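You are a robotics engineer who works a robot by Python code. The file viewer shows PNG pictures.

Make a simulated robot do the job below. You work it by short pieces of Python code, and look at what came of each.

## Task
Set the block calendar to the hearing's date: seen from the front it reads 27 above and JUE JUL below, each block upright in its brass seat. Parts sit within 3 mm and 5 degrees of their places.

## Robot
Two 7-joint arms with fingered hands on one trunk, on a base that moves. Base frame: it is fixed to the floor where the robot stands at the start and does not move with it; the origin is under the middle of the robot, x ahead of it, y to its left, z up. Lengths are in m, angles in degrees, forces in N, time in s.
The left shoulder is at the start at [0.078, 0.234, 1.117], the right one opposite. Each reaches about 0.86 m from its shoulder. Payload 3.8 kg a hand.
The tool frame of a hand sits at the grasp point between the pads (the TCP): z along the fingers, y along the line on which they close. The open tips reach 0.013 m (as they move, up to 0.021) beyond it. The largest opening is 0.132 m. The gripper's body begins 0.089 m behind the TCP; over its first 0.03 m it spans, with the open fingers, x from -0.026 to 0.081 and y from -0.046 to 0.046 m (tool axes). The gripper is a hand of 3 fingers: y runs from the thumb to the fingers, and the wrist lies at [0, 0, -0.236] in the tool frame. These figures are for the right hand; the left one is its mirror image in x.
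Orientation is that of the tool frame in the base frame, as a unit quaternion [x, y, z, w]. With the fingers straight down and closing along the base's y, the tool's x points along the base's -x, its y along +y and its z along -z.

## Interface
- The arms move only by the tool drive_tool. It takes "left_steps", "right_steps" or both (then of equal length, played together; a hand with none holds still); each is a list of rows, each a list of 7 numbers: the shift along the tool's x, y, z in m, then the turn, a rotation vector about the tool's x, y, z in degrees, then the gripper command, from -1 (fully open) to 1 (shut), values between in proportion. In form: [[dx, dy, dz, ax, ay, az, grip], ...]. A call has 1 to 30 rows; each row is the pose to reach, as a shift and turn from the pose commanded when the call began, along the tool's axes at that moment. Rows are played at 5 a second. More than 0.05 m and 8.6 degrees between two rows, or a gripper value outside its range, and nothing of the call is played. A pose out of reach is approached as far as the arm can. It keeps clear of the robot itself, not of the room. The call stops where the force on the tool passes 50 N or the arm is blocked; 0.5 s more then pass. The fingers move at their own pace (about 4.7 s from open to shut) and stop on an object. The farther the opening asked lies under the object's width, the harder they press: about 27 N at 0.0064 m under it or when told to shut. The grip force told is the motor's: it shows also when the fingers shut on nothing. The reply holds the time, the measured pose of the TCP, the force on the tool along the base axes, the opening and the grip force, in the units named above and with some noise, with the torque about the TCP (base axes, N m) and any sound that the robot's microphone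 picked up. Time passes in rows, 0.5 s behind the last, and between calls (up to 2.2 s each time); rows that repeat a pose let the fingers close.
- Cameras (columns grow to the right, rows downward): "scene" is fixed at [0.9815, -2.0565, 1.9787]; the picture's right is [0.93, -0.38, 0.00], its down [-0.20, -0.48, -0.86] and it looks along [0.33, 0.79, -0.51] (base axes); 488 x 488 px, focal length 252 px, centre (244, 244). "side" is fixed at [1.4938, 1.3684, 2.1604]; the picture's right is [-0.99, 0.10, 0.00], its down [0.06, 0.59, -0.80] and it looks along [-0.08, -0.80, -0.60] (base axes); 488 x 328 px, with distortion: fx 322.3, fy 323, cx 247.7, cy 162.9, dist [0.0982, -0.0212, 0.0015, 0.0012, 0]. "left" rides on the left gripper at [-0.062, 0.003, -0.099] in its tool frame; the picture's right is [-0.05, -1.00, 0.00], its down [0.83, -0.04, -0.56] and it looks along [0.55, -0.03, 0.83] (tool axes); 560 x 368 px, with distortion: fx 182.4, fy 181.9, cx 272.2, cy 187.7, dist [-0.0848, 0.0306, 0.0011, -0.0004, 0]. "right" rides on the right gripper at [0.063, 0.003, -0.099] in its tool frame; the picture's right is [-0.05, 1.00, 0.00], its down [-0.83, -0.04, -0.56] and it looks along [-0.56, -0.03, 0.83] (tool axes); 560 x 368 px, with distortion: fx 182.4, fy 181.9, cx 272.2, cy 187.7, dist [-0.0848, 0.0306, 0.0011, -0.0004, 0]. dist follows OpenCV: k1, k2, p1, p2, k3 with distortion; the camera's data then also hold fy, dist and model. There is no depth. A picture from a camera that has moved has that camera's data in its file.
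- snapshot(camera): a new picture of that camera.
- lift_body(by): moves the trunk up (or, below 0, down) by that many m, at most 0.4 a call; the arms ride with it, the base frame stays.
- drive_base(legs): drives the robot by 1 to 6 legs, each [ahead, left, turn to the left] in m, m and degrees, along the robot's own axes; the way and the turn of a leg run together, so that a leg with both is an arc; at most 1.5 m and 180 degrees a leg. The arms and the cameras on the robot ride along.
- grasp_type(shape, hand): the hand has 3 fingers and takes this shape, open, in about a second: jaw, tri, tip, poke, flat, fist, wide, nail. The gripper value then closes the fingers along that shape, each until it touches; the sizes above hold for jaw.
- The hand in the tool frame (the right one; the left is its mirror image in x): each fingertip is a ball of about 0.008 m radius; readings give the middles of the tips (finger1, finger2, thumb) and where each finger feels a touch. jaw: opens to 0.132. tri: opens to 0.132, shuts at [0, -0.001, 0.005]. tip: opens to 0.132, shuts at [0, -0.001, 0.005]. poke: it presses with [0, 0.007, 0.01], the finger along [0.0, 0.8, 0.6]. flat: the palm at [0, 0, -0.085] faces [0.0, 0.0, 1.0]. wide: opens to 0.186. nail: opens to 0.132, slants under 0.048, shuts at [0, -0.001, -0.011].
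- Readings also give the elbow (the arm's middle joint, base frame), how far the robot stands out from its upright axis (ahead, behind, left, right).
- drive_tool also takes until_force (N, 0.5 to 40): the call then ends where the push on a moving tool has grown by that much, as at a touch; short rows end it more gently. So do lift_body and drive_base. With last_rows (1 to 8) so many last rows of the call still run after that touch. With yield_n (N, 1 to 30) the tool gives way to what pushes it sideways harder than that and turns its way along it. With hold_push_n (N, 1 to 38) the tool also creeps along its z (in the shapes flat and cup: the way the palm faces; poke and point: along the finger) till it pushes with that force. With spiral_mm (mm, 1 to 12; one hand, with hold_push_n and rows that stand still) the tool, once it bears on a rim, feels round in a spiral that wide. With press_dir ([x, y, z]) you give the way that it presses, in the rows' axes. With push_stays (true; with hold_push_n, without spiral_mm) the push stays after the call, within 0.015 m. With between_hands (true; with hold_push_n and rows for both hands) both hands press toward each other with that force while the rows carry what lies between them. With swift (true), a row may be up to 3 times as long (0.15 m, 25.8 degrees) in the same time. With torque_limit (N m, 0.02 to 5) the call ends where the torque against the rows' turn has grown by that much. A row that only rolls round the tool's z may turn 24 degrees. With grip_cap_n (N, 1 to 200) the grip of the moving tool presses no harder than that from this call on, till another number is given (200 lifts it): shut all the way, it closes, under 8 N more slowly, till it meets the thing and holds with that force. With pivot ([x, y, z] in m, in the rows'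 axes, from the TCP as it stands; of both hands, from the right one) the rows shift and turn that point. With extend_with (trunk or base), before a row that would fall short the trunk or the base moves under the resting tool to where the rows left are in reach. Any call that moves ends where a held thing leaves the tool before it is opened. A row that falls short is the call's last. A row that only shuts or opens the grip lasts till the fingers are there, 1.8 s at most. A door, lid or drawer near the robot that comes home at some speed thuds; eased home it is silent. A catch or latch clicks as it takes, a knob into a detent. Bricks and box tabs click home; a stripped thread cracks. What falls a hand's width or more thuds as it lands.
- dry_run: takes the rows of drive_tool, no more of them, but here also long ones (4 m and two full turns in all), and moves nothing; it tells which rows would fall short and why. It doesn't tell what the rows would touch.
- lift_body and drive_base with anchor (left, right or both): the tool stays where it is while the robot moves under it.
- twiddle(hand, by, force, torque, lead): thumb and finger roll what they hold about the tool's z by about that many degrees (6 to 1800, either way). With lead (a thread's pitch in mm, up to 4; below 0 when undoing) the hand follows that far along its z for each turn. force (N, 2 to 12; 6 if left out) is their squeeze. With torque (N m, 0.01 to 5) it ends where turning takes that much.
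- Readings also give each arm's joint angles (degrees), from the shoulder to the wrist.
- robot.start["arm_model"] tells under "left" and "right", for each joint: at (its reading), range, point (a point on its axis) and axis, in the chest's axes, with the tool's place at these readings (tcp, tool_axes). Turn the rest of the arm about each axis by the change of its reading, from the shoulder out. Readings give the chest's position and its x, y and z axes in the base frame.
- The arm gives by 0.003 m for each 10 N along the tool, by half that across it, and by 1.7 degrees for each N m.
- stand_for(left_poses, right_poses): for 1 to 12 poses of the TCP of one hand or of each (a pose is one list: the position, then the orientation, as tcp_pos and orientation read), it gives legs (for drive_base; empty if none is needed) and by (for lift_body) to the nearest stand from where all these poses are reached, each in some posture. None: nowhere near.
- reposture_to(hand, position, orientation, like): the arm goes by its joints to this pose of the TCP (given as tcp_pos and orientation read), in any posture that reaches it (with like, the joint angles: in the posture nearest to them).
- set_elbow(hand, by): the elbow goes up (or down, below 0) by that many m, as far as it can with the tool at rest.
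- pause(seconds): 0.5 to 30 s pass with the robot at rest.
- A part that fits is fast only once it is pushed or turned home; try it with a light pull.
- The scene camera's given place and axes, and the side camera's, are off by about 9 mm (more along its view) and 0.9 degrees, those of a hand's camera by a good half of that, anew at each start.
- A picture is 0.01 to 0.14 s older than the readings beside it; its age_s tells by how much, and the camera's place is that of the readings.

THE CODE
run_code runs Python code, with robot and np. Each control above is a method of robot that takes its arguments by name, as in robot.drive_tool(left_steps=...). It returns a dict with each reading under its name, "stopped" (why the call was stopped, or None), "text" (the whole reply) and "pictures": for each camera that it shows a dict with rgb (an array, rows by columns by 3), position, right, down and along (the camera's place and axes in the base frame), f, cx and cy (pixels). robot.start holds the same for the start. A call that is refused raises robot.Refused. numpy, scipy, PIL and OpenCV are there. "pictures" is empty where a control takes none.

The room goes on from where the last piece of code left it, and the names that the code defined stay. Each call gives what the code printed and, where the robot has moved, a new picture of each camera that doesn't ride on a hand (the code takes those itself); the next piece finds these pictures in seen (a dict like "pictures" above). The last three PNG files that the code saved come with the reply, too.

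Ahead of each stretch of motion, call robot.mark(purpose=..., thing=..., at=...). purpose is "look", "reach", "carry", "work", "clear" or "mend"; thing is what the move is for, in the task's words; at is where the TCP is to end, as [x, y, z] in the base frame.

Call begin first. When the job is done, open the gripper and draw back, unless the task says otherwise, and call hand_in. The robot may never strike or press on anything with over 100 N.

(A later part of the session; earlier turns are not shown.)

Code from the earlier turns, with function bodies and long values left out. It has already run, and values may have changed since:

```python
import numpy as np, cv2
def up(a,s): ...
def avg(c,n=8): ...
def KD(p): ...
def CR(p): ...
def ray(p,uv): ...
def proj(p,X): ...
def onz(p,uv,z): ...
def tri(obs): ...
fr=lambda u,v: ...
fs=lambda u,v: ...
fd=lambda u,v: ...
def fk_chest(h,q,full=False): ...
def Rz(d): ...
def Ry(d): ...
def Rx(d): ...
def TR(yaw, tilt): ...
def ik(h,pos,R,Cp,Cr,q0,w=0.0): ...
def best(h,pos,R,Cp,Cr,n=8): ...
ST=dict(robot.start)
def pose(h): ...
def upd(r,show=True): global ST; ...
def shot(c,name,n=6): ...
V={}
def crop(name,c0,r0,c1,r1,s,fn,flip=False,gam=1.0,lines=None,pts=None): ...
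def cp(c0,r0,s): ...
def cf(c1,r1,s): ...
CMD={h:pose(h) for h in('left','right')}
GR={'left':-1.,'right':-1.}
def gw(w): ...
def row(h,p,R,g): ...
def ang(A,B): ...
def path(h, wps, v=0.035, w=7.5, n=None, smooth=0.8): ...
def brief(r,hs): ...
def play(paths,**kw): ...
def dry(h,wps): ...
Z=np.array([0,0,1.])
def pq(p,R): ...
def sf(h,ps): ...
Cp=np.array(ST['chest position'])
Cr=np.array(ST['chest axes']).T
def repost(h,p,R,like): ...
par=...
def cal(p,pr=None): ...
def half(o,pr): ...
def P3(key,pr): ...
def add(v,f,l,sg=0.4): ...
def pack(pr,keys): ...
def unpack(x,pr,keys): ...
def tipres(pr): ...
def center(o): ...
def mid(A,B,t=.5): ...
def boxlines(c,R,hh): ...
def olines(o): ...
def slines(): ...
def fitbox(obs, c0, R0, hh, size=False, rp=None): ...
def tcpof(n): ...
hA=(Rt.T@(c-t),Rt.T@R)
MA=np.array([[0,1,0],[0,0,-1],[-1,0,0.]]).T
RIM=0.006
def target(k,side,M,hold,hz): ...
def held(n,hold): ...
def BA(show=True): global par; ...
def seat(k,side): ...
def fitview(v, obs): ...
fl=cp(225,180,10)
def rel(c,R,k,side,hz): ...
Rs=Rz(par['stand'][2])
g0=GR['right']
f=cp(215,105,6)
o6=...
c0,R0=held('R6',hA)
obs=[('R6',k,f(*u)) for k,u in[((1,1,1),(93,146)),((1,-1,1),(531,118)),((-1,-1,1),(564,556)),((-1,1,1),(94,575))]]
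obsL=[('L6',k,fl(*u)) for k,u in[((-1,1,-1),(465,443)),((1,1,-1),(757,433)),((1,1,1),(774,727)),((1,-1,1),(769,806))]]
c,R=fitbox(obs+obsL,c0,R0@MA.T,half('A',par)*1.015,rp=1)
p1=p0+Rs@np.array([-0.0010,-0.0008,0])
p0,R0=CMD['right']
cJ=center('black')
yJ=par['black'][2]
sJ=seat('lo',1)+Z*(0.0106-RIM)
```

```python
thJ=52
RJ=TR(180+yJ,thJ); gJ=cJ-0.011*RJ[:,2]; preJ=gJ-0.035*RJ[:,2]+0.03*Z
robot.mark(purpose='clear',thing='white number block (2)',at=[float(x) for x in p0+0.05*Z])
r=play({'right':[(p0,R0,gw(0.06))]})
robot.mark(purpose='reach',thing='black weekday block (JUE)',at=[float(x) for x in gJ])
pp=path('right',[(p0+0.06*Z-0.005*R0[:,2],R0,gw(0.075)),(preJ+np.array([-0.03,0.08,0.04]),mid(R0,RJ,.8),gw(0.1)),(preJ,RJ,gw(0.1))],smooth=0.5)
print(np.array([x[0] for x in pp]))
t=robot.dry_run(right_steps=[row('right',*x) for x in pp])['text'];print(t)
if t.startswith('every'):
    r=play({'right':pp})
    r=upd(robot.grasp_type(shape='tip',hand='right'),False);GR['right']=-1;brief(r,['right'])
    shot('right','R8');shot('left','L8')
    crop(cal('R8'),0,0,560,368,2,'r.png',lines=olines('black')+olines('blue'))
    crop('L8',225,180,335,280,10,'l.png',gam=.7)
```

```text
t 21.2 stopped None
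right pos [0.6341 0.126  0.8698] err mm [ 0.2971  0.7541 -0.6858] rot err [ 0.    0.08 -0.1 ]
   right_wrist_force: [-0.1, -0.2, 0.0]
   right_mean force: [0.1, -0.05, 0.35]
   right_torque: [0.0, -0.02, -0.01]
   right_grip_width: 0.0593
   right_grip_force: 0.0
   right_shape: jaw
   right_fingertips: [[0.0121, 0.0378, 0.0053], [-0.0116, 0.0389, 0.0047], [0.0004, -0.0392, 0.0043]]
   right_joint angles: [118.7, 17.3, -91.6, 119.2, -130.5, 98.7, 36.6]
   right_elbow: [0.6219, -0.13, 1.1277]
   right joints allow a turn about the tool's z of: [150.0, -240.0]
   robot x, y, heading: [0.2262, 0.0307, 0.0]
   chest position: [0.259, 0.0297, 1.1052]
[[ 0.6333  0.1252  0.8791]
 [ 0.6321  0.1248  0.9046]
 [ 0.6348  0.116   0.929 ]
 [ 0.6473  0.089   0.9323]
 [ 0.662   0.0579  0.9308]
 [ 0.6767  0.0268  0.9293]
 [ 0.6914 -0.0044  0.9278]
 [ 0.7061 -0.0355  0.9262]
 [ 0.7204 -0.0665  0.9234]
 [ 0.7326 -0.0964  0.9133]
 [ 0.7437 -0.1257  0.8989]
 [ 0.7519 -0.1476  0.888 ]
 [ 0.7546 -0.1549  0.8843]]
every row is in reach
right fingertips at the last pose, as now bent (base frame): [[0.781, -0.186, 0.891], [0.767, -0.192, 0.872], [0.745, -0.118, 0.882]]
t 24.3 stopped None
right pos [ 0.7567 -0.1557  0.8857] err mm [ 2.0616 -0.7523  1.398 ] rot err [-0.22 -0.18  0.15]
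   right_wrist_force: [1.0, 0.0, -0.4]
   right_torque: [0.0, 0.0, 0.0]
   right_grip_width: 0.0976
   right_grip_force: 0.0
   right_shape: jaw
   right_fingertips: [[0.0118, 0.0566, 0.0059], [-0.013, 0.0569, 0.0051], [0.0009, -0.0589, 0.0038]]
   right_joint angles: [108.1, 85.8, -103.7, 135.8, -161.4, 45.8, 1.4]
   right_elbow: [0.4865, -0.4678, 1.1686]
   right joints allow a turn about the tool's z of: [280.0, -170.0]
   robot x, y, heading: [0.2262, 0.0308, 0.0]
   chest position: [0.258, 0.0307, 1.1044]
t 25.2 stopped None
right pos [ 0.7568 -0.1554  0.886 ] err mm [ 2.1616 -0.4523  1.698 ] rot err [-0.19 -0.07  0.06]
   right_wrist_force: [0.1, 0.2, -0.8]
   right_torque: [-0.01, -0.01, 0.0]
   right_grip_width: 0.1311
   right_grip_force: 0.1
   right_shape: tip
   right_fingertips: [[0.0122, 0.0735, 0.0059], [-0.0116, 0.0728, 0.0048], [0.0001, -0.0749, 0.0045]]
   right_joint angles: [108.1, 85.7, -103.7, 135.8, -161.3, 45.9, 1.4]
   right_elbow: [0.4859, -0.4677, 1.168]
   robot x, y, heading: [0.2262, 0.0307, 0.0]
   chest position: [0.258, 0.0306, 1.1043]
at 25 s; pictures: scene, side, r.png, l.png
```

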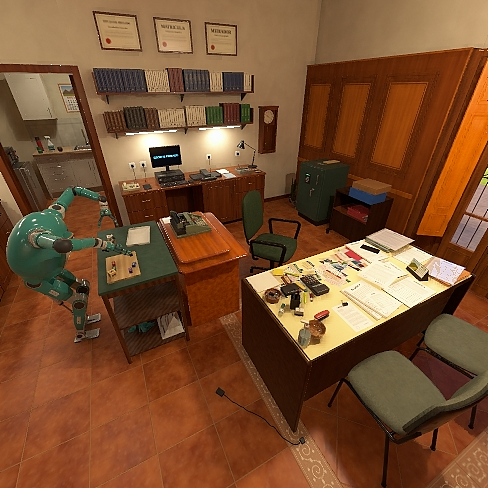

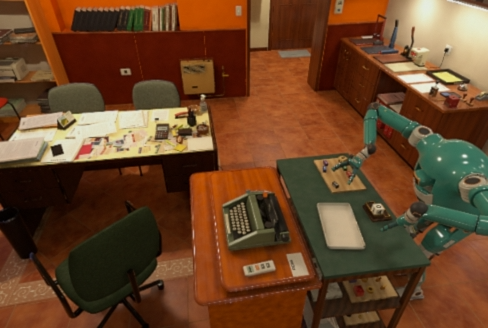

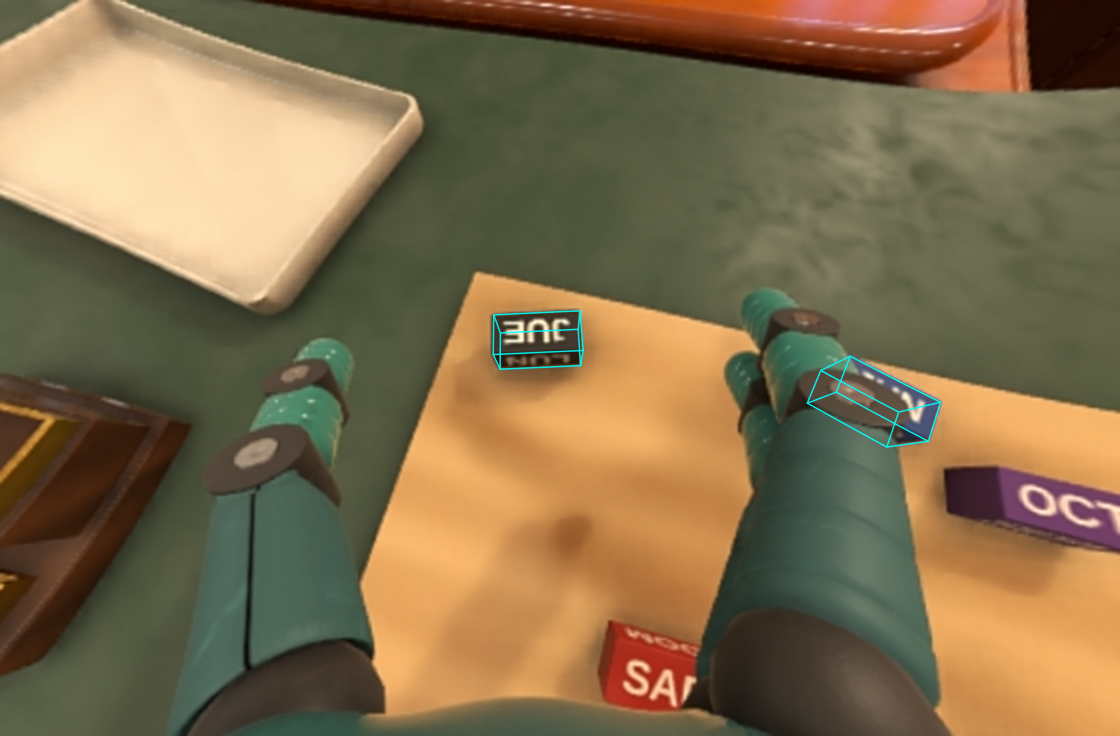

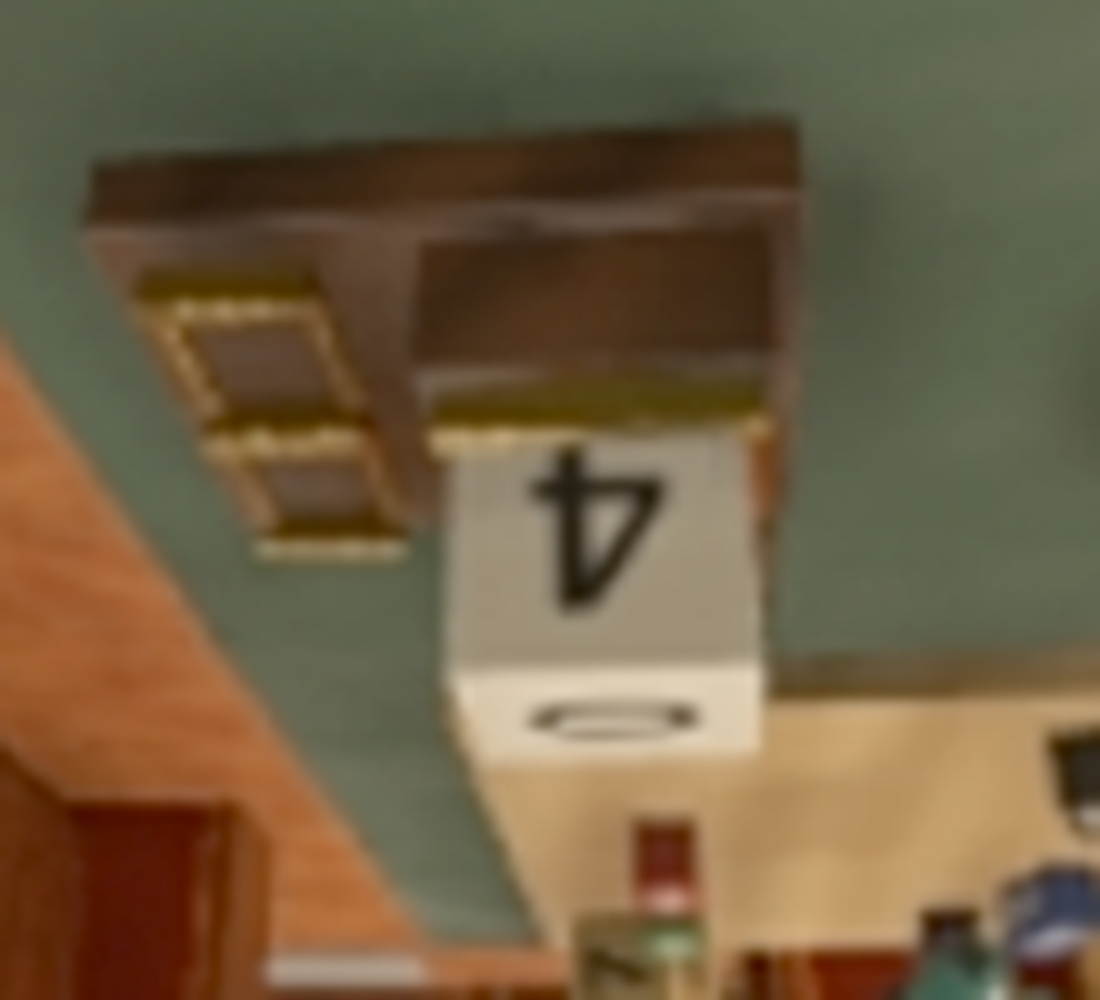

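```python
p0,R0=CMD['right']
r=play({'right':[(p0,R0,gw(0.085)),(p0,R0,gw(0.06))]})
shot('right','R9')
crop(cal('R9'),0,0,560,368,2,'r.png')
```

```text
t 27.9 stopped None
right pos [ 0.7568 -0.1555  0.8859] err mm [ 2.1616 -0.5523  1.598 ] rot err [-0.19 -0.07  0.06]
   right_wrist_force: [-0.1, -0.2, -0.2]
   right_mean force: [0.01, -0.03, 0.04]
   right_torque: [-0.01, 0.0, 0.02]
   right_grip_width: 0.0594
   right_grip_force: 0.1
   right_shape: tip
   right_fingertips: [[0.012, 0.0393, 0.0049], [-0.0115, 0.0373, 0.0056], [-0.0007, -0.0387, 0.0036]]
   right_joint angles: [108.1, 85.7, -103.7, 135.8, -161.3, 45.9, 1.4]
   right_elbow: [0.4859, -0.4677, 1.168]
   right joints allow a turn about the tool's z of: [280.0, -170.0]
   robot x, y, heading: [0.2262, 0.0307, 0.0]
   chest position: [0.258, 0.0306, 1.1043]
at 28 s; pictures: scene, side, r.png
```

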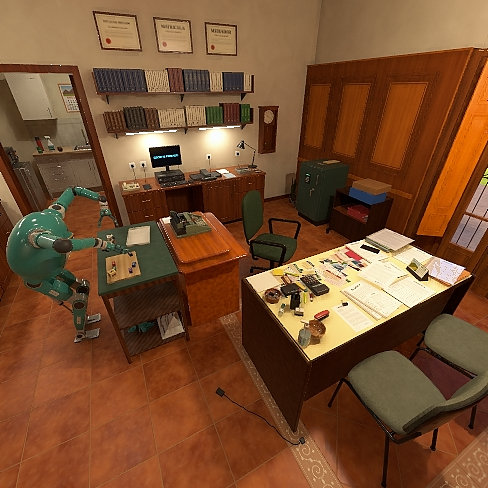

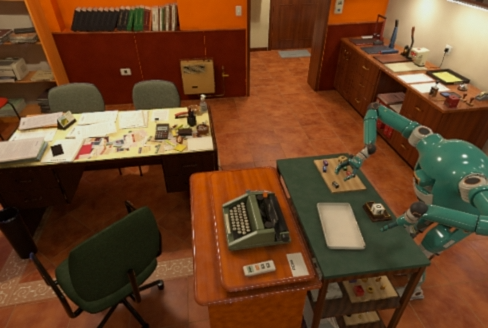

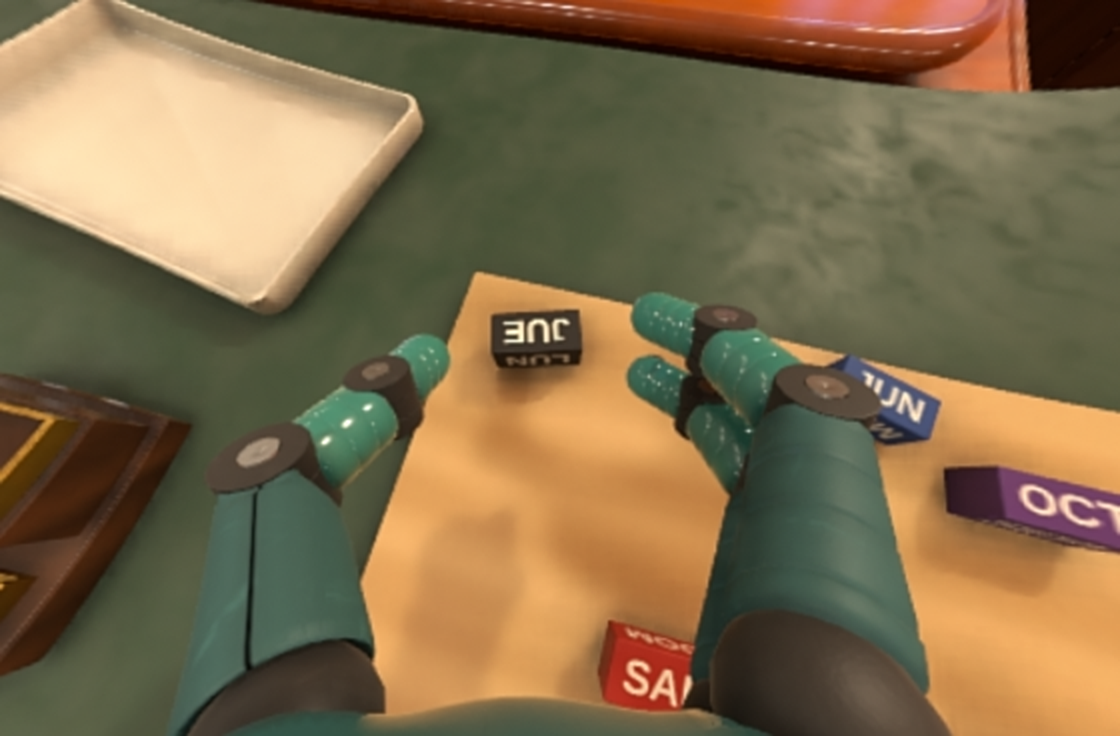

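```python
def toolpt(v,uv,x):
    t,R=tcpof(v); o,d=ray(cal(v,{'cr':par['cr'],'cl':par['cl']}),uv); o=R.T@(o-t); d=R.T@d; return (o+d*(x-o[0])/d[0])*1000
for v,f,us in[('R8',cp(0,0,2),[(295,374),(256,454),(808,320),(850,392)]),('R9',cp(0,0,2),[(373,370),(258,451),(727,315),(826,385)]),('R5',cp(100,20,3),[(309,492),(125,603),(738,412),(893,510)])]:
    print(v,[toolpt(v,f(*u),x)[1:].round(1) for u,x in zip(us,[.009,.011,.021,.023])],V[v]['tips'][:,1])
print(tcpof('R8')[0],tcpof('R9')[0],pose('right')[0])
crop('R9',230,130,310,195,14,'r.png',gam=.7)
def sync(n):
    t,R=tcpof(n); CMD['right']=((t+pose('right')[0])/2,mid(R,pose('right')[1]))
sync('R9')
thJ=34
RJ=TR(180+yJ,thJ); gJ=cJ+Z*0.0046-0.005*RJ[:,2]; RJp=TR(4,-31); pJ=sJ+np.array([-0.005,0,0.012])
Rm=mid(RJ,RJp@Rz(180))
for sg in(1,-1):
    r=dry('right',[(gJ,RJ),(gJ+0.07*Z,RJ),(np.array([0.62,-0.02,0.92]),Rm@Rz(90*sg)),(pJ+0.04*Z,RJp),(pJ,RJp)])
```

```text
R8 [array([-71.1, -14.5]), array([-58.5, -49. ]), array([ 69.1, -19.7]), array([ 56. , -52.1])] [ 0.0735  0.0728 -0.0749]
R9 [array([-47.1, -14.5]), array([-58.7, -48.1]), array([ 50.1, -15. ]), array([ 53.2, -49.7])] [ 0.0393  0.0373 -0.0387]
R5 [array([-37.4, -14.4]), array([-54.5, -45.6]), array([ 41.1, -14. ]), array([ 48.6, -47.8])] [ 0.0271  0.0284 -0.0282]
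[ 0.7577 -0.1568  0.8864] [ 0.7577 -0.1568  0.8863] [ 0.7568 -0.1555  0.8859]
every row is in reach
right fingertips at the last pose, as now bent (base frame): [[0.567, 0.159, 0.831], [0.588, 0.16, 0.843], [0.583, 0.083, 0.838]]
every row is in reach
right fingertips at the last pose, as now bent (base frame): [[0.567, 0.159, 0.831], [0.588, 0.16, 0.843], [0.583, 0.083, 0.838]]
at 28 s; pictures: scene, side, r.png
```

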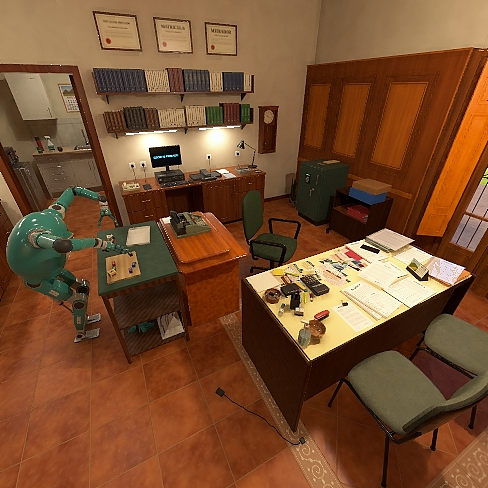

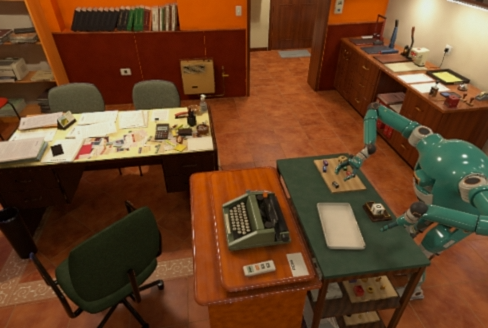

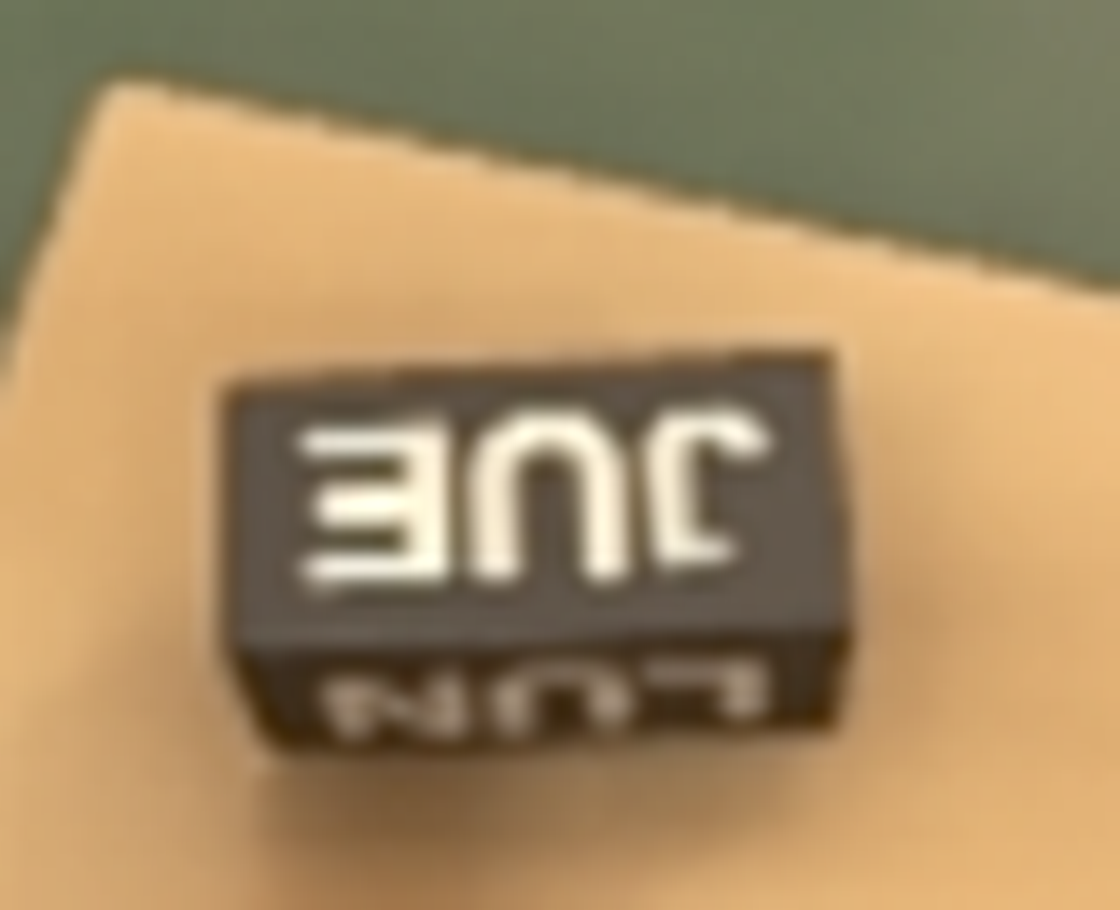

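```python
add('R9',cp(230,130,14),[(('black',1,1,1),(216,381)),(('black',1,-1,1),(840,342)),(('black',-1,-1,1),(858,625)),(('black',-1,1,1),(220,655)),(('black',-1,1,-1),(266,762)),(('black',-1,-1,-1),(843,732)),(('bFL',),(106,78))],.35)
BA(False); print(par['black'],par['zb'],par['dim'],par['n_R9'],par['cr'])
cJ=center('black'); yJ=par['black'][2]
RJ=TR(180+yJ,thJ); gJ=cJ+Z*0.0048-0.005*RJ[:,2]; print(gJ,'tips',[gJ+RJ@t for t in V['R9']['tips']])
robot.mark(purpose='reach',thing='black weekday block (JUE)',at=[float(x) for x in gJ])
pp=path('right',[(gJ+0.004*Z,RJ,gw(0.056))],v=0.022,w=6)
r=play({'right':pp})
shot('right','R10')
print(tcpof('R10')[0]-CMD['right'][0])
crop(cal('R10'),190,110,360,230,7,'r.png',lines=olines('black'),gam=.7)
crop(cal('R10'),190,110,360,230,7,'a.png',gam=.7)
```

```text
rms 0.8296754964986617
[ 0.7883 -0.1415 21.4964] [0.8156] [0.0431 0.0429 0.0212] [-0.0147  0.0413  0.6374 -0.0053 -0.0063 -0.0039] [ 1.5404  1.7132 -0.2297 -0.1225  0.2193  0.1418]
[ 0.7857 -0.1425  0.8352] tips [array([ 0.8119, -0.1744,  0.8378]), array([ 0.7934, -0.1795,  0.8241]), array([ 0.7728, -0.1059,  0.8318])]
t 29.5 stopped None
right pos [ 0.785  -0.142   0.8401] err mm [-0.6903  0.4805  0.9463] rot err [-0.06 -0.11  0.06]
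   right_wrist_force: [0.1, -0.7, 0.4]
   right_torque: [-0.03, -0.04, -0.01]
   right_grip_width: 0.056
   right_grip_force: 0.0
   right_shape: tip
   right_fingertips: [[0.0118, 0.0349, 0.0053], [-0.0119, 0.0361, 0.0049], [-0.0009, -0.0364, 0.0039]]
   right_joint angles: [118.6, 72.7, -111.8, 119.3, -127.7, 40.9, -17.5]
   right_elbow: [0.5401, -0.4174, 1.1889]
   right joints allow a turn about the tool's z of: [260.0, -190.0]
   robot x, y, heading: [0.2262, 0.0307, 0.0]
   chest position: [0.2595, 0.0306, 1.1044]
[-0.0013 -0.0007  0.0007]
at 30 s; pictures: scene, side, r.png, a.png
```

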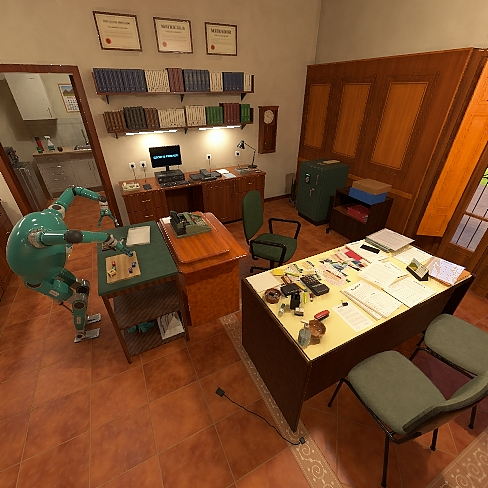

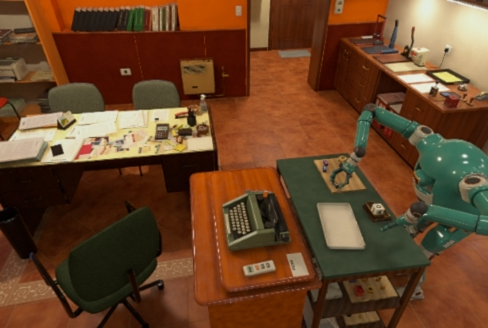

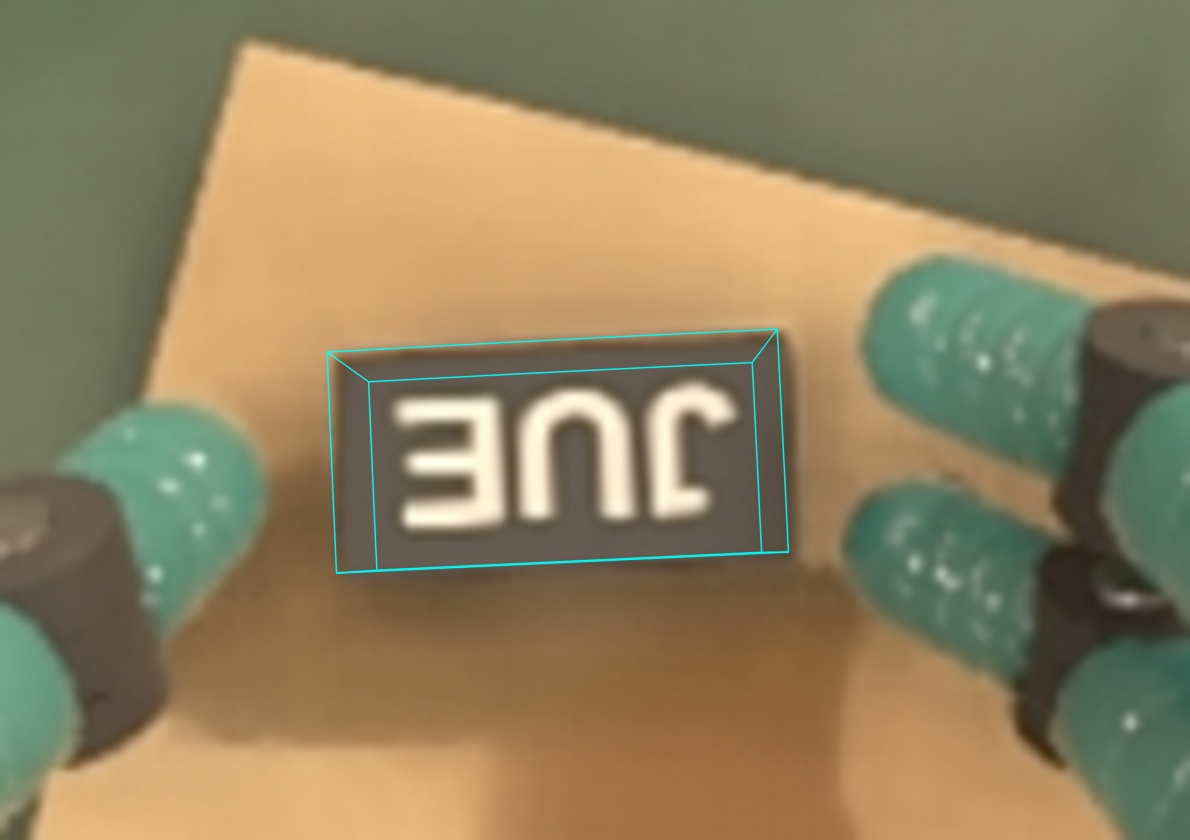

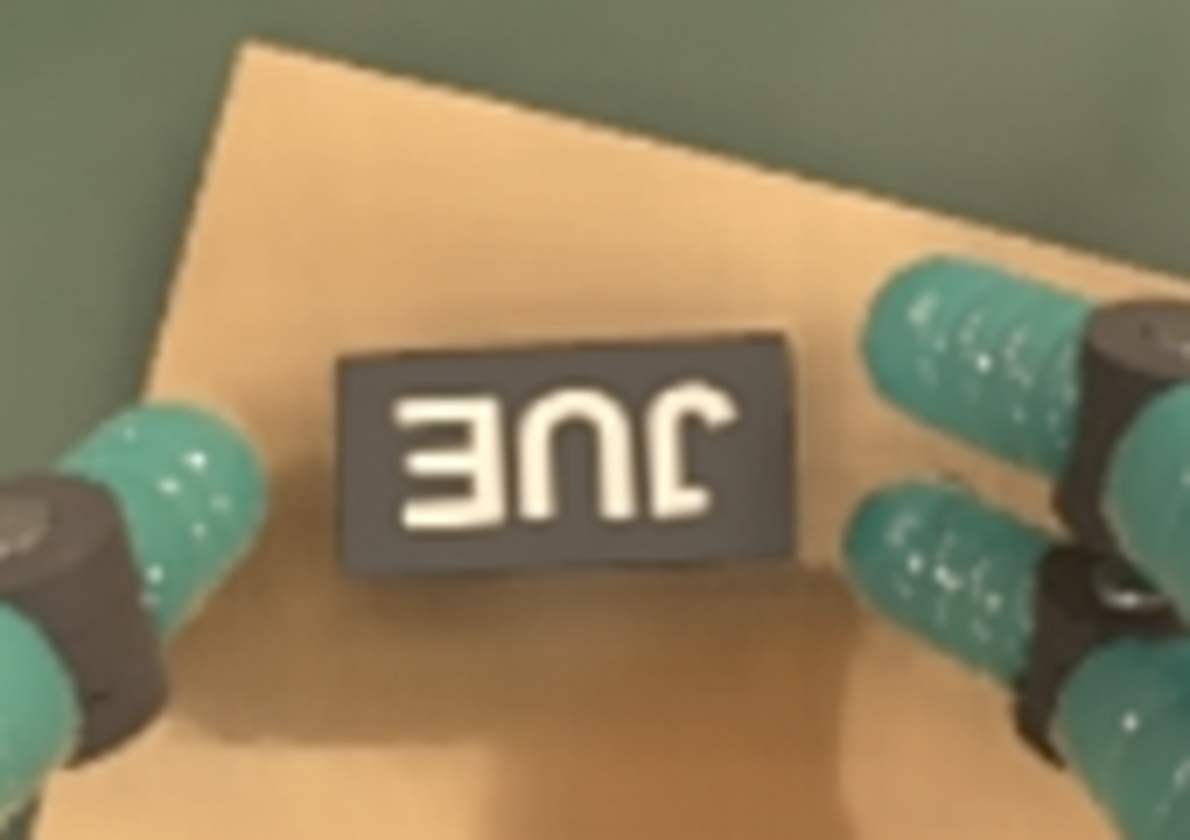

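```python
p0,R0=CMD['right']; g0=GR['right']
r=play({'right':[(p0-Z*d*1e-3,R0,g0) for d in[1.5,3,4,4.8]]},until_force=2)
p0,R0=CMD['right']
if r['stopped']: p0=p0+Z*0.0005
r=play({'right':[(p0,R0,gw(0.035)),(p0,R0,gw(0.035))]},grip_cap_n=8)
shot('right','R11')
print(tcpof('R11')[0]-CMD['right'][0])
crop(cal('R11'),190,110,360,230,7,'r.png',lines=olines('black'),gam=.7)
crop(cal('R11'),190,110,360,230,7,'a.png',gam=.7)
```

```text
t 31.3 stopped stopped in row 4 (right hand): the force on the tool changed by as much as was asked; the commanded pose now lies on the row's line, as far along as the tool got
right pos [ 0.786  -0.1401  0.8347] err mm [0.3097 2.3805 0.3463] rot err [-0.06 -0.11  0.06]
   right_wrist_force: [-1.0, 0.1, 0.1]
   right_torque: [-0.05, -0.04, -0.03]
   right_grip_width: 0.0559
   right_grip_force: 0.0
   right_shape: tip
   right_fingertips: [[0.0118, 0.0349, 0.0053], [-0.0119, 0.0361, 0.0049], [-0.0009, -0.0364, 0.0039]]
   right_touch: [-, [-0.0157, 0.0366, 0.0136], -]
   right_joint angles: [117.8, 72.4, -111.6, 119.0, -128.5, 40.8, -17.1]
   right_elbow: [0.5397, -0.4148, 1.1851]
   right joints allow a turn about the tool's z of: [260.0, -190.0]
   robot x, y, heading: [0.2262, 0.0307, 0.0]
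   chest position: [0.2595, 0.0307, 1.1043]
   stopped in row 4 (right hand): the force on the tool changed by as much as was asked; the commanded pose now lies on the row's line, as far along as the tool got
t 32.5 stopped None
right pos [ 0.7861 -0.1402  0.8347] err mm [ 0.1 -0.1 -0.5] rot err [0. 0. 0.]
   right_wrist_force: [0.0, -1.5, 0.8]
   right_torque: [-0.01, -0.01, -0.04]
   right_grip_width: 0.0418
   right_grip_force: 8.1
   right_shape: tip
   right_fingertips: [[0.0125, 0.0278, 0.0036], [-0.012, 0.0298, 0.0048], [0.0002, -0.028, 0.0041]]
   right_touch: [[0.0094, 0.023, 0.0068], [-0.0117, 0.0228, 0.005], [-0.0001, -0.0206, 0.0043]]
   right_joint angles: [117.8, 72.4, -111.6, 119.0, -128.5, 40.8, -17.1]
   right_elbow: [0.5397, -0.4148, 1.1851]
   right joints allow a turn about the tool's z of: [260.0, -190.0]
   robot x, y, heading: [0.2262, 0.0307, 0.0]
   chest position: [0.2595, 0.0306, 1.1044]
[-0.0001 -0.0012 -0.0006]
at 33 s; pictures: scene, side, r.png, a.png
```

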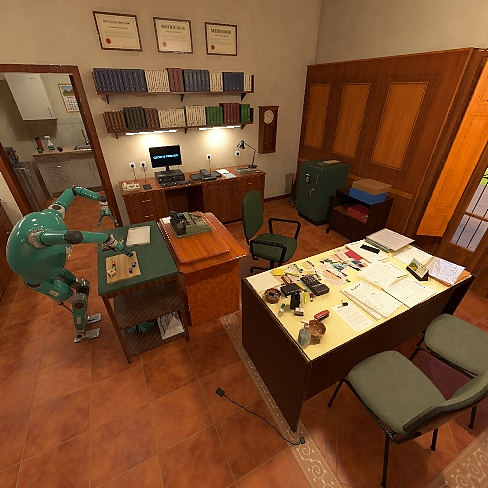

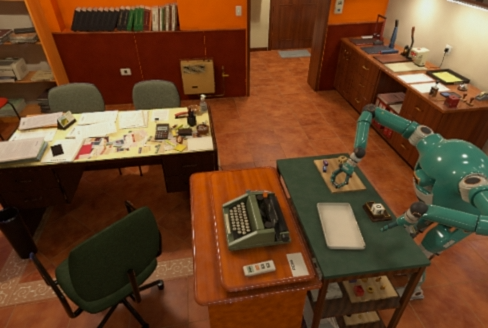

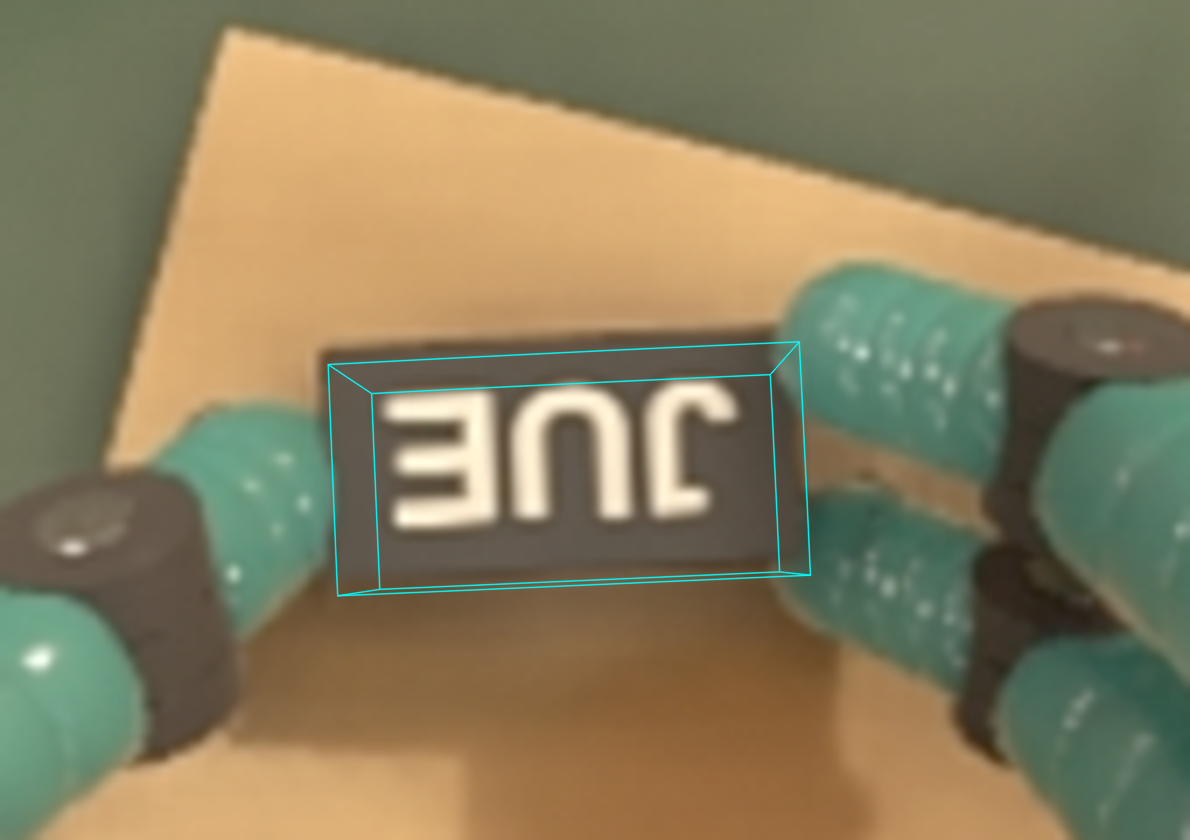

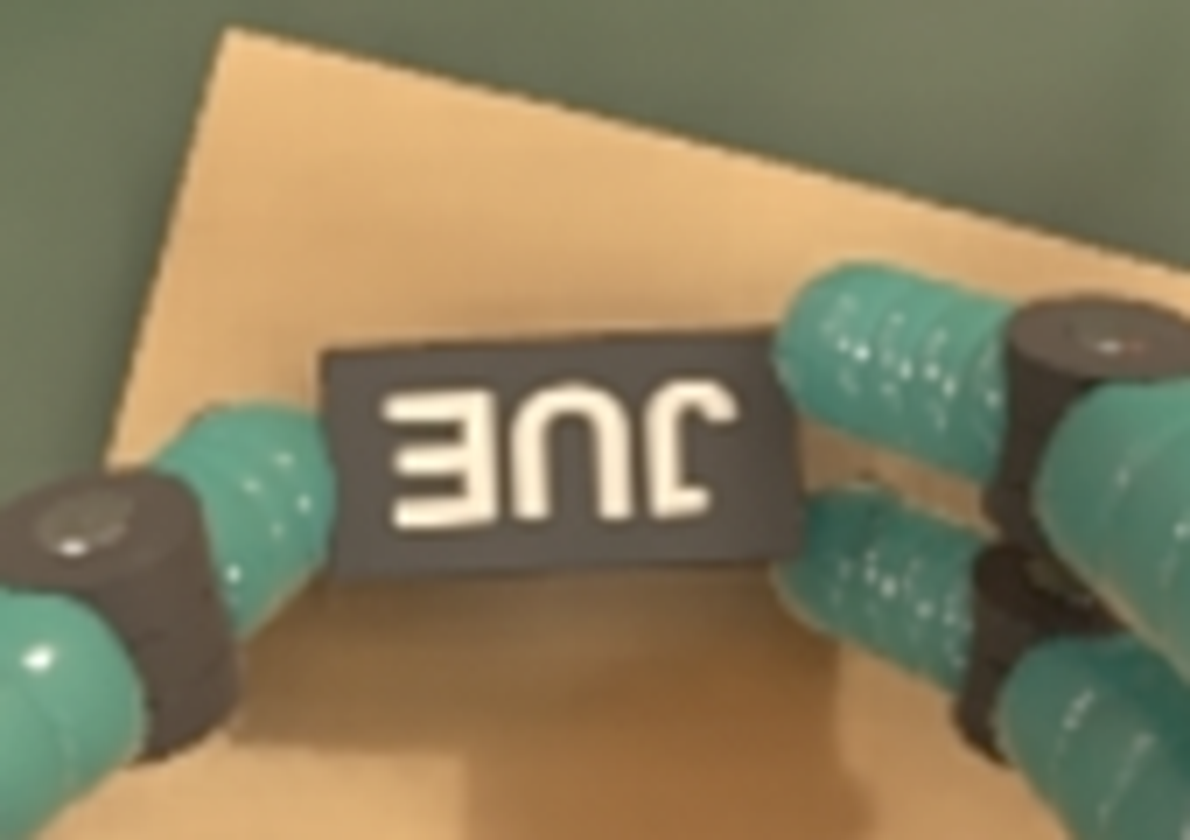

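```python
robot.mark(purpose='carry',thing='black weekday block (JUE) to the left lower seat',at=[float(x) for x in pJ])
p0,R0=CMD['right']; g0=GR['right']
r=play({'right':[(p0+Z*d*1e-3,R0,g0) for d in[3,10,18]]})
shot('right','R12')
crop(cal('R12'),190,110,360,230,7,'a.png',gam=.7)
```

```text
t 33.5 stopped None
right pos [ 0.7844 -0.1413  0.8533] err mm [-1.6 -1.2  0.1] rot err [ 0.01  0.15 -0.12]
   right_wrist_force: [-0.5, -0.1, 0.5]
   right_torque: [0.01, 0.02, -0.03]
   right_grip_width: 0.0395
   right_grip_force: 7.4
   right_shape: tip
   right_fingertips: [[0.0115, 0.025, 0.0043], [-0.012, 0.0298, 0.0048], [0.0003, -0.027, 0.0035]]
   right_touch: [[0.0078, 0.0242, 0.0126], [-0.0118, 0.024, 0.0051], [-0.0002, -0.0199, 0.0041]]
   right_joint angles: [120.1, 73.7, -111.2, 119.9, -124.9, 41.6, -19.5]
   right_elbow: [0.5382, -0.4181, 1.1953]
   right joints allow a turn about the tool's z of: [210.0, -180.0]
   robot x, y, heading: [0.2262, 0.0307, 0.0]
   chest position: [0.2595, 0.0306, 1.1043]
at 34 s; pictures: scene, side, a.png
```

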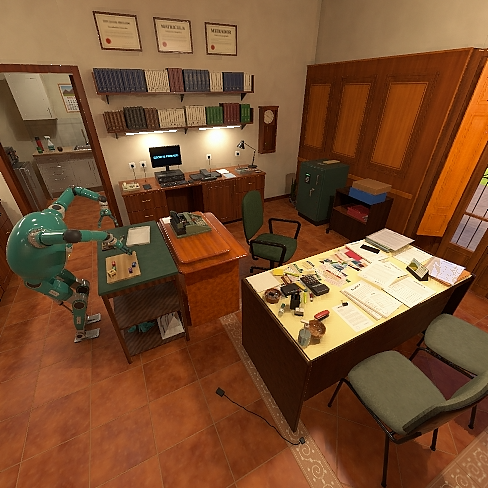

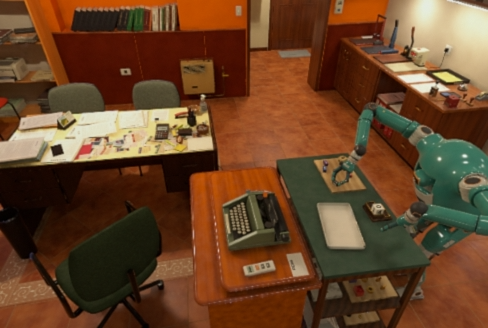

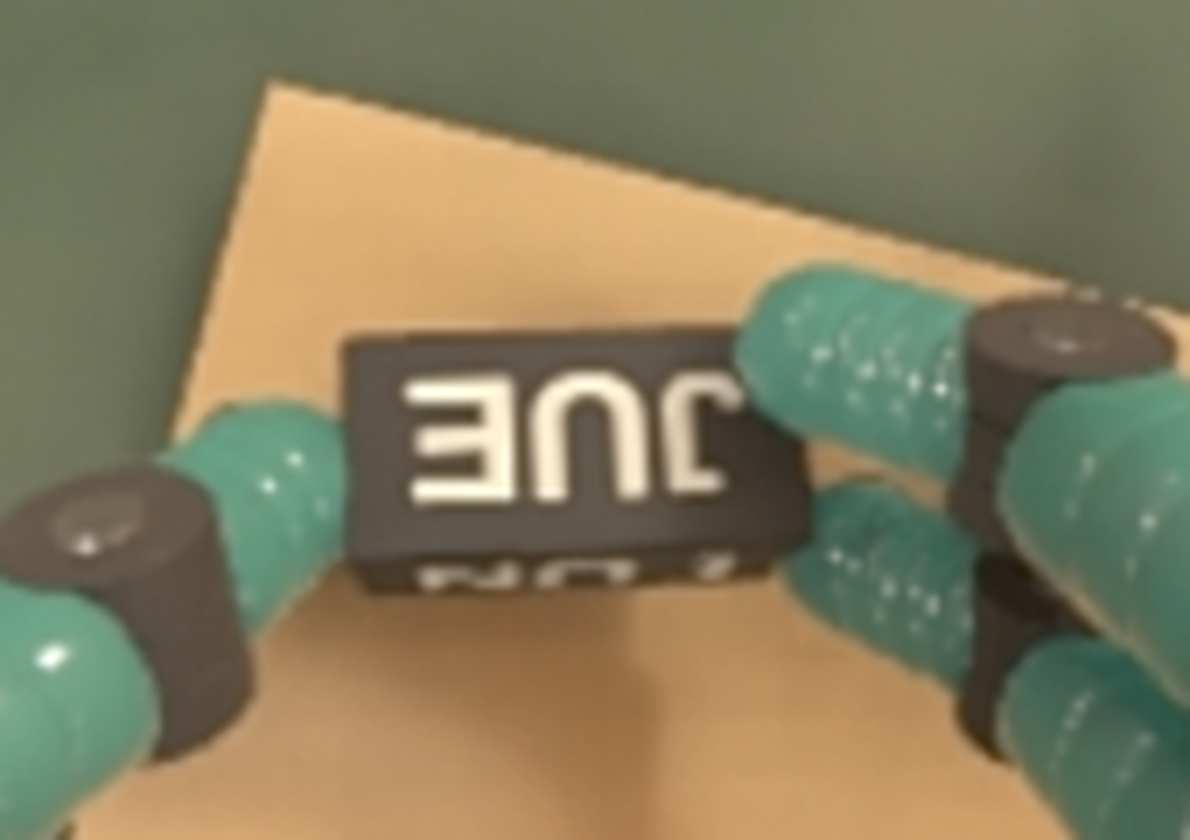

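```python
shot('right','R13')
def shift(a,b,box):
    c0,r0,c1,r1=box; A=cv2.cvtColor(V[a]['rgb'],cv2.COLOR_RGB2GRAY)[r0:r1,c0:c1].astype(np.float32);B=cv2.cvtColor(V[b]['rgb'],cv2.COLOR_RGB2GRAY)[r0:r1,c0:c1].astype(np.float32)
    W=np.eye(2,3,dtype=np.float32); cc,W=cv2.findTransformECC(A,B,W,cv2.MOTION_EUCLIDEAN,(3,100,1e-6),None,3); print(a,b,'cc',round(cc,3),'shift px',W[:,2],'deg',np.degrees(W[1,0]))
shift('R12','R13',(243,160,292,193))
f=cp(190,110,7)
obs=[('R12',k,f(*u)) for k,u in[((1,1,1),(338,336)),((-1,1,1),(347,563)),((-1,-1,1),(817,541)),((-1,1,-1),(366,597)),((-1,-1,-1),(765,579))]]
c,R=fitbox(obs,center('black')+0.017*Z,Rz(yJ),half('black',par))
t,Rt=tcpof('R12'); hJ=(Rt.T@(c-t),Rt.T@R); print(hJ)
print('tips in bar frame',[(hJ[1].T@(x-hJ[0])*1000).round(1) for x in V['R12']['tips']])
crop(cal('R13'),190,110,360,230,7,'a.png',gam=.7,lines=boxlines(*held('R13',hJ),half('black',par)))
```

```text
R12 R13 cc 1.0 shift px [ 0.002  -0.0043] deg 0.012489559
shift mm [-0.8193  0.2715  0.1526] turn [ 2.5511 11.915   0.6128] res [ 0.24  0.14 -0.19 -0.05  0.03 -0.01 -0.14  0.06  0.05 -0.14]
(array([-0.0029,  0.0008,  0.0099]), array([[ 0.7165,  0.0658,  0.6945],
       [-0.0211, -0.9931,  0.1158],
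       [ 0.6973, -0.0976, -0.7101]]))
tips in bar frame [array([  5.9, -22.5,  16.7]), array([-10.7, -28.9,   0.6]), array([-1.6, 28.5,  3.5])]
at 34 s; pictures: a.png
```

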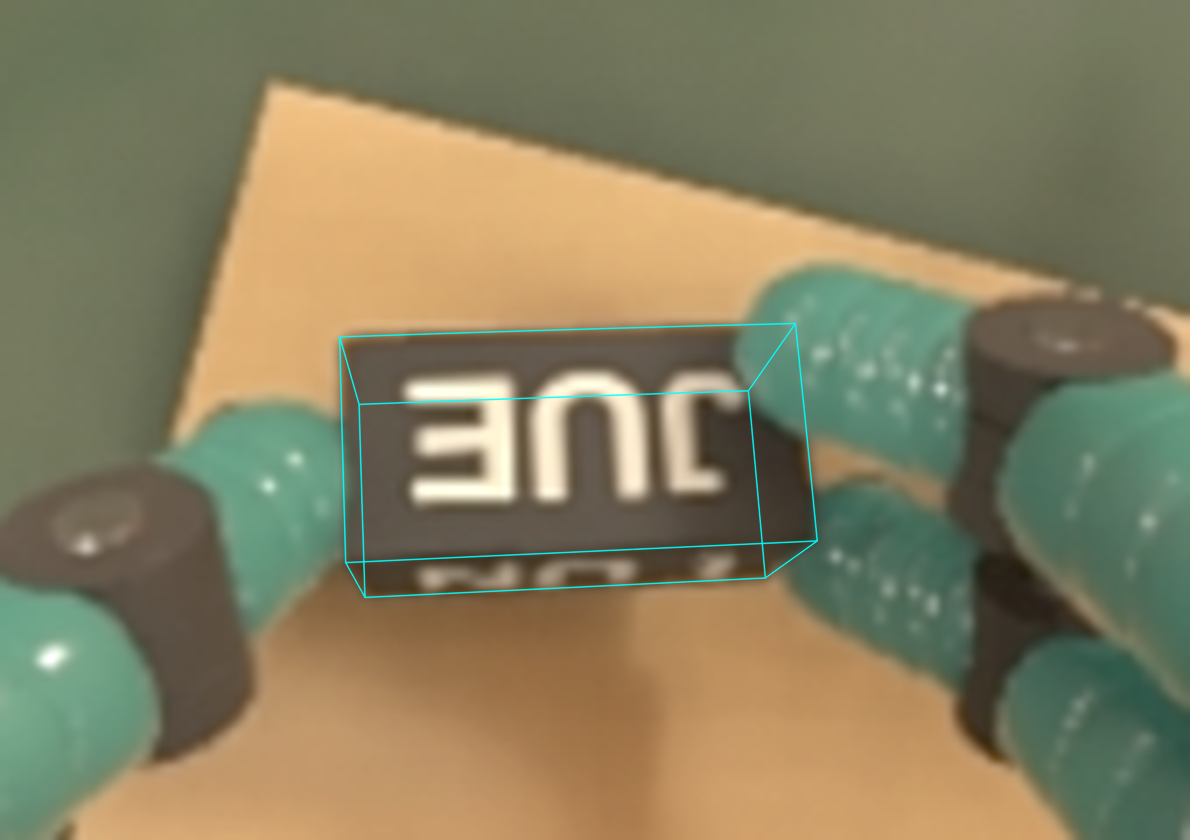

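```python
sync('R12')
MJ=np.array([[0,0,-1],[0,-1,0],[-1,0,0.]]).T
Rs=Rz(par['stand'][2]); w2=0.0106
def targetJ(hold,phi=18,off=0.0016,hz=0.003):
    edge=seat('lo',1)+Rs@np.array([0.0115-off,0,-RIM+hz])
    Rb=Rs@Ry(phi); c=edge+Rb@np.array([-w2,0,w2]); Rt=Rb@MJ@hold[1].T; return c-Rt@hold[0],Rt
pJ,RJp=targetJ(hJ); print(pJ,RJp)
p0,R0=CMD['right']
def ori(t): return mid(R0,RJp@Rz(180),t)@Rz(-180*t)
wps=[(p0+np.array([-0.035,0.012,0.028]),ori(0.13)),(np.array([0.655,-0.075,0.885]),ori(0.45)),(np.array([0.59,0.0,0.882]),ori(0.72)),(pJ+np.array([-0.002,-0.008,0.034]),RJp),(pJ+0.012*Z,RJp)]
pp=path('right',wps,w=7.6,v=0.03,smooth=0.6); print(len(pp))
t=robot.dry_run(right_steps=[row('right',*x) for x in pp])['text'];print(t)
q=np.array(ST['right_joint angles'])
for x in pp[::2]:
    q,e=ik('right',x[0],x[1],Cp,Cr,q,0.003); print(x[0],q.round(),round(e,2))
```

```text
[0.5803 0.1184 0.8429] [[-0.8751 -0.1729  0.4519]
 [-0.1274  0.9834  0.1296]
 [-0.4668  0.0558 -0.8826]]
25
right hand would fall short: row 15, 16 (row 15: joint 1, 3, 4 at its end (1 is at the shoulder); short by 0.016 m and 8.0 degrees; another posture of the arm reaches the last pose; with extend_with the robot looks for a place from which the rows are in reach)
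right fingertips at the last pose, as now bent (base frame): [[0.568, 0.142, 0.846], [0.588, 0.149, 0.858], [0.586, 0.092, 0.851]]
[ 0.7813 -0.1404  0.8556] [ 121.   74. -112.  120. -125.   42.  -21.] 0.0
[ 0.7601 -0.1331  0.8724] [ 125.   74. -114.  125. -124.   44.  -31.] 0.0
[ 0.7346 -0.1209  0.8817] [ 129.   74. -116.  130. -125.   47.  -41.] 0.0
[ 0.708  -0.1056  0.8829] [ 132.   71. -118.  135. -127.   49.  -49.] 0.0
[ 0.6815 -0.0903  0.8839] [ 135.   68. -120.  139. -129.   52.  -57.] 0.0
[ 0.6556 -0.0738  0.8848] [ 139.   63. -121.  143. -130.   55.  -63.] 0.0
[ 0.6333 -0.05    0.884 ] [ 148.   51. -128.  144. -131.   51.  -64.] 0.02
[ 0.6116 -0.0249  0.883 ] [ 163.   33. -138.  144. -138.   39.  -55.] 0.04
[0.5921 0.0013 0.8819] [ 167.   24. -136.  143. -136.   36.  -62.] 0.0
[0.5862 0.0356 0.8804] [ 170.   17. -132.  139. -129.   33.  -77.] 0.0
[0.5825 0.0711 0.8787] [ 170.   14. -128.  133. -118.   32.  -99.] 0.0
[0.5794 0.1054 0.8731] [ 170.    9. -125.  127. -109.   31. -119.] 0.0
[0.5803 0.1184 0.8549] [ 168.    5. -125.  124. -110.   31. -120.] 0.0
at 34 s; pictures: scene, side
```

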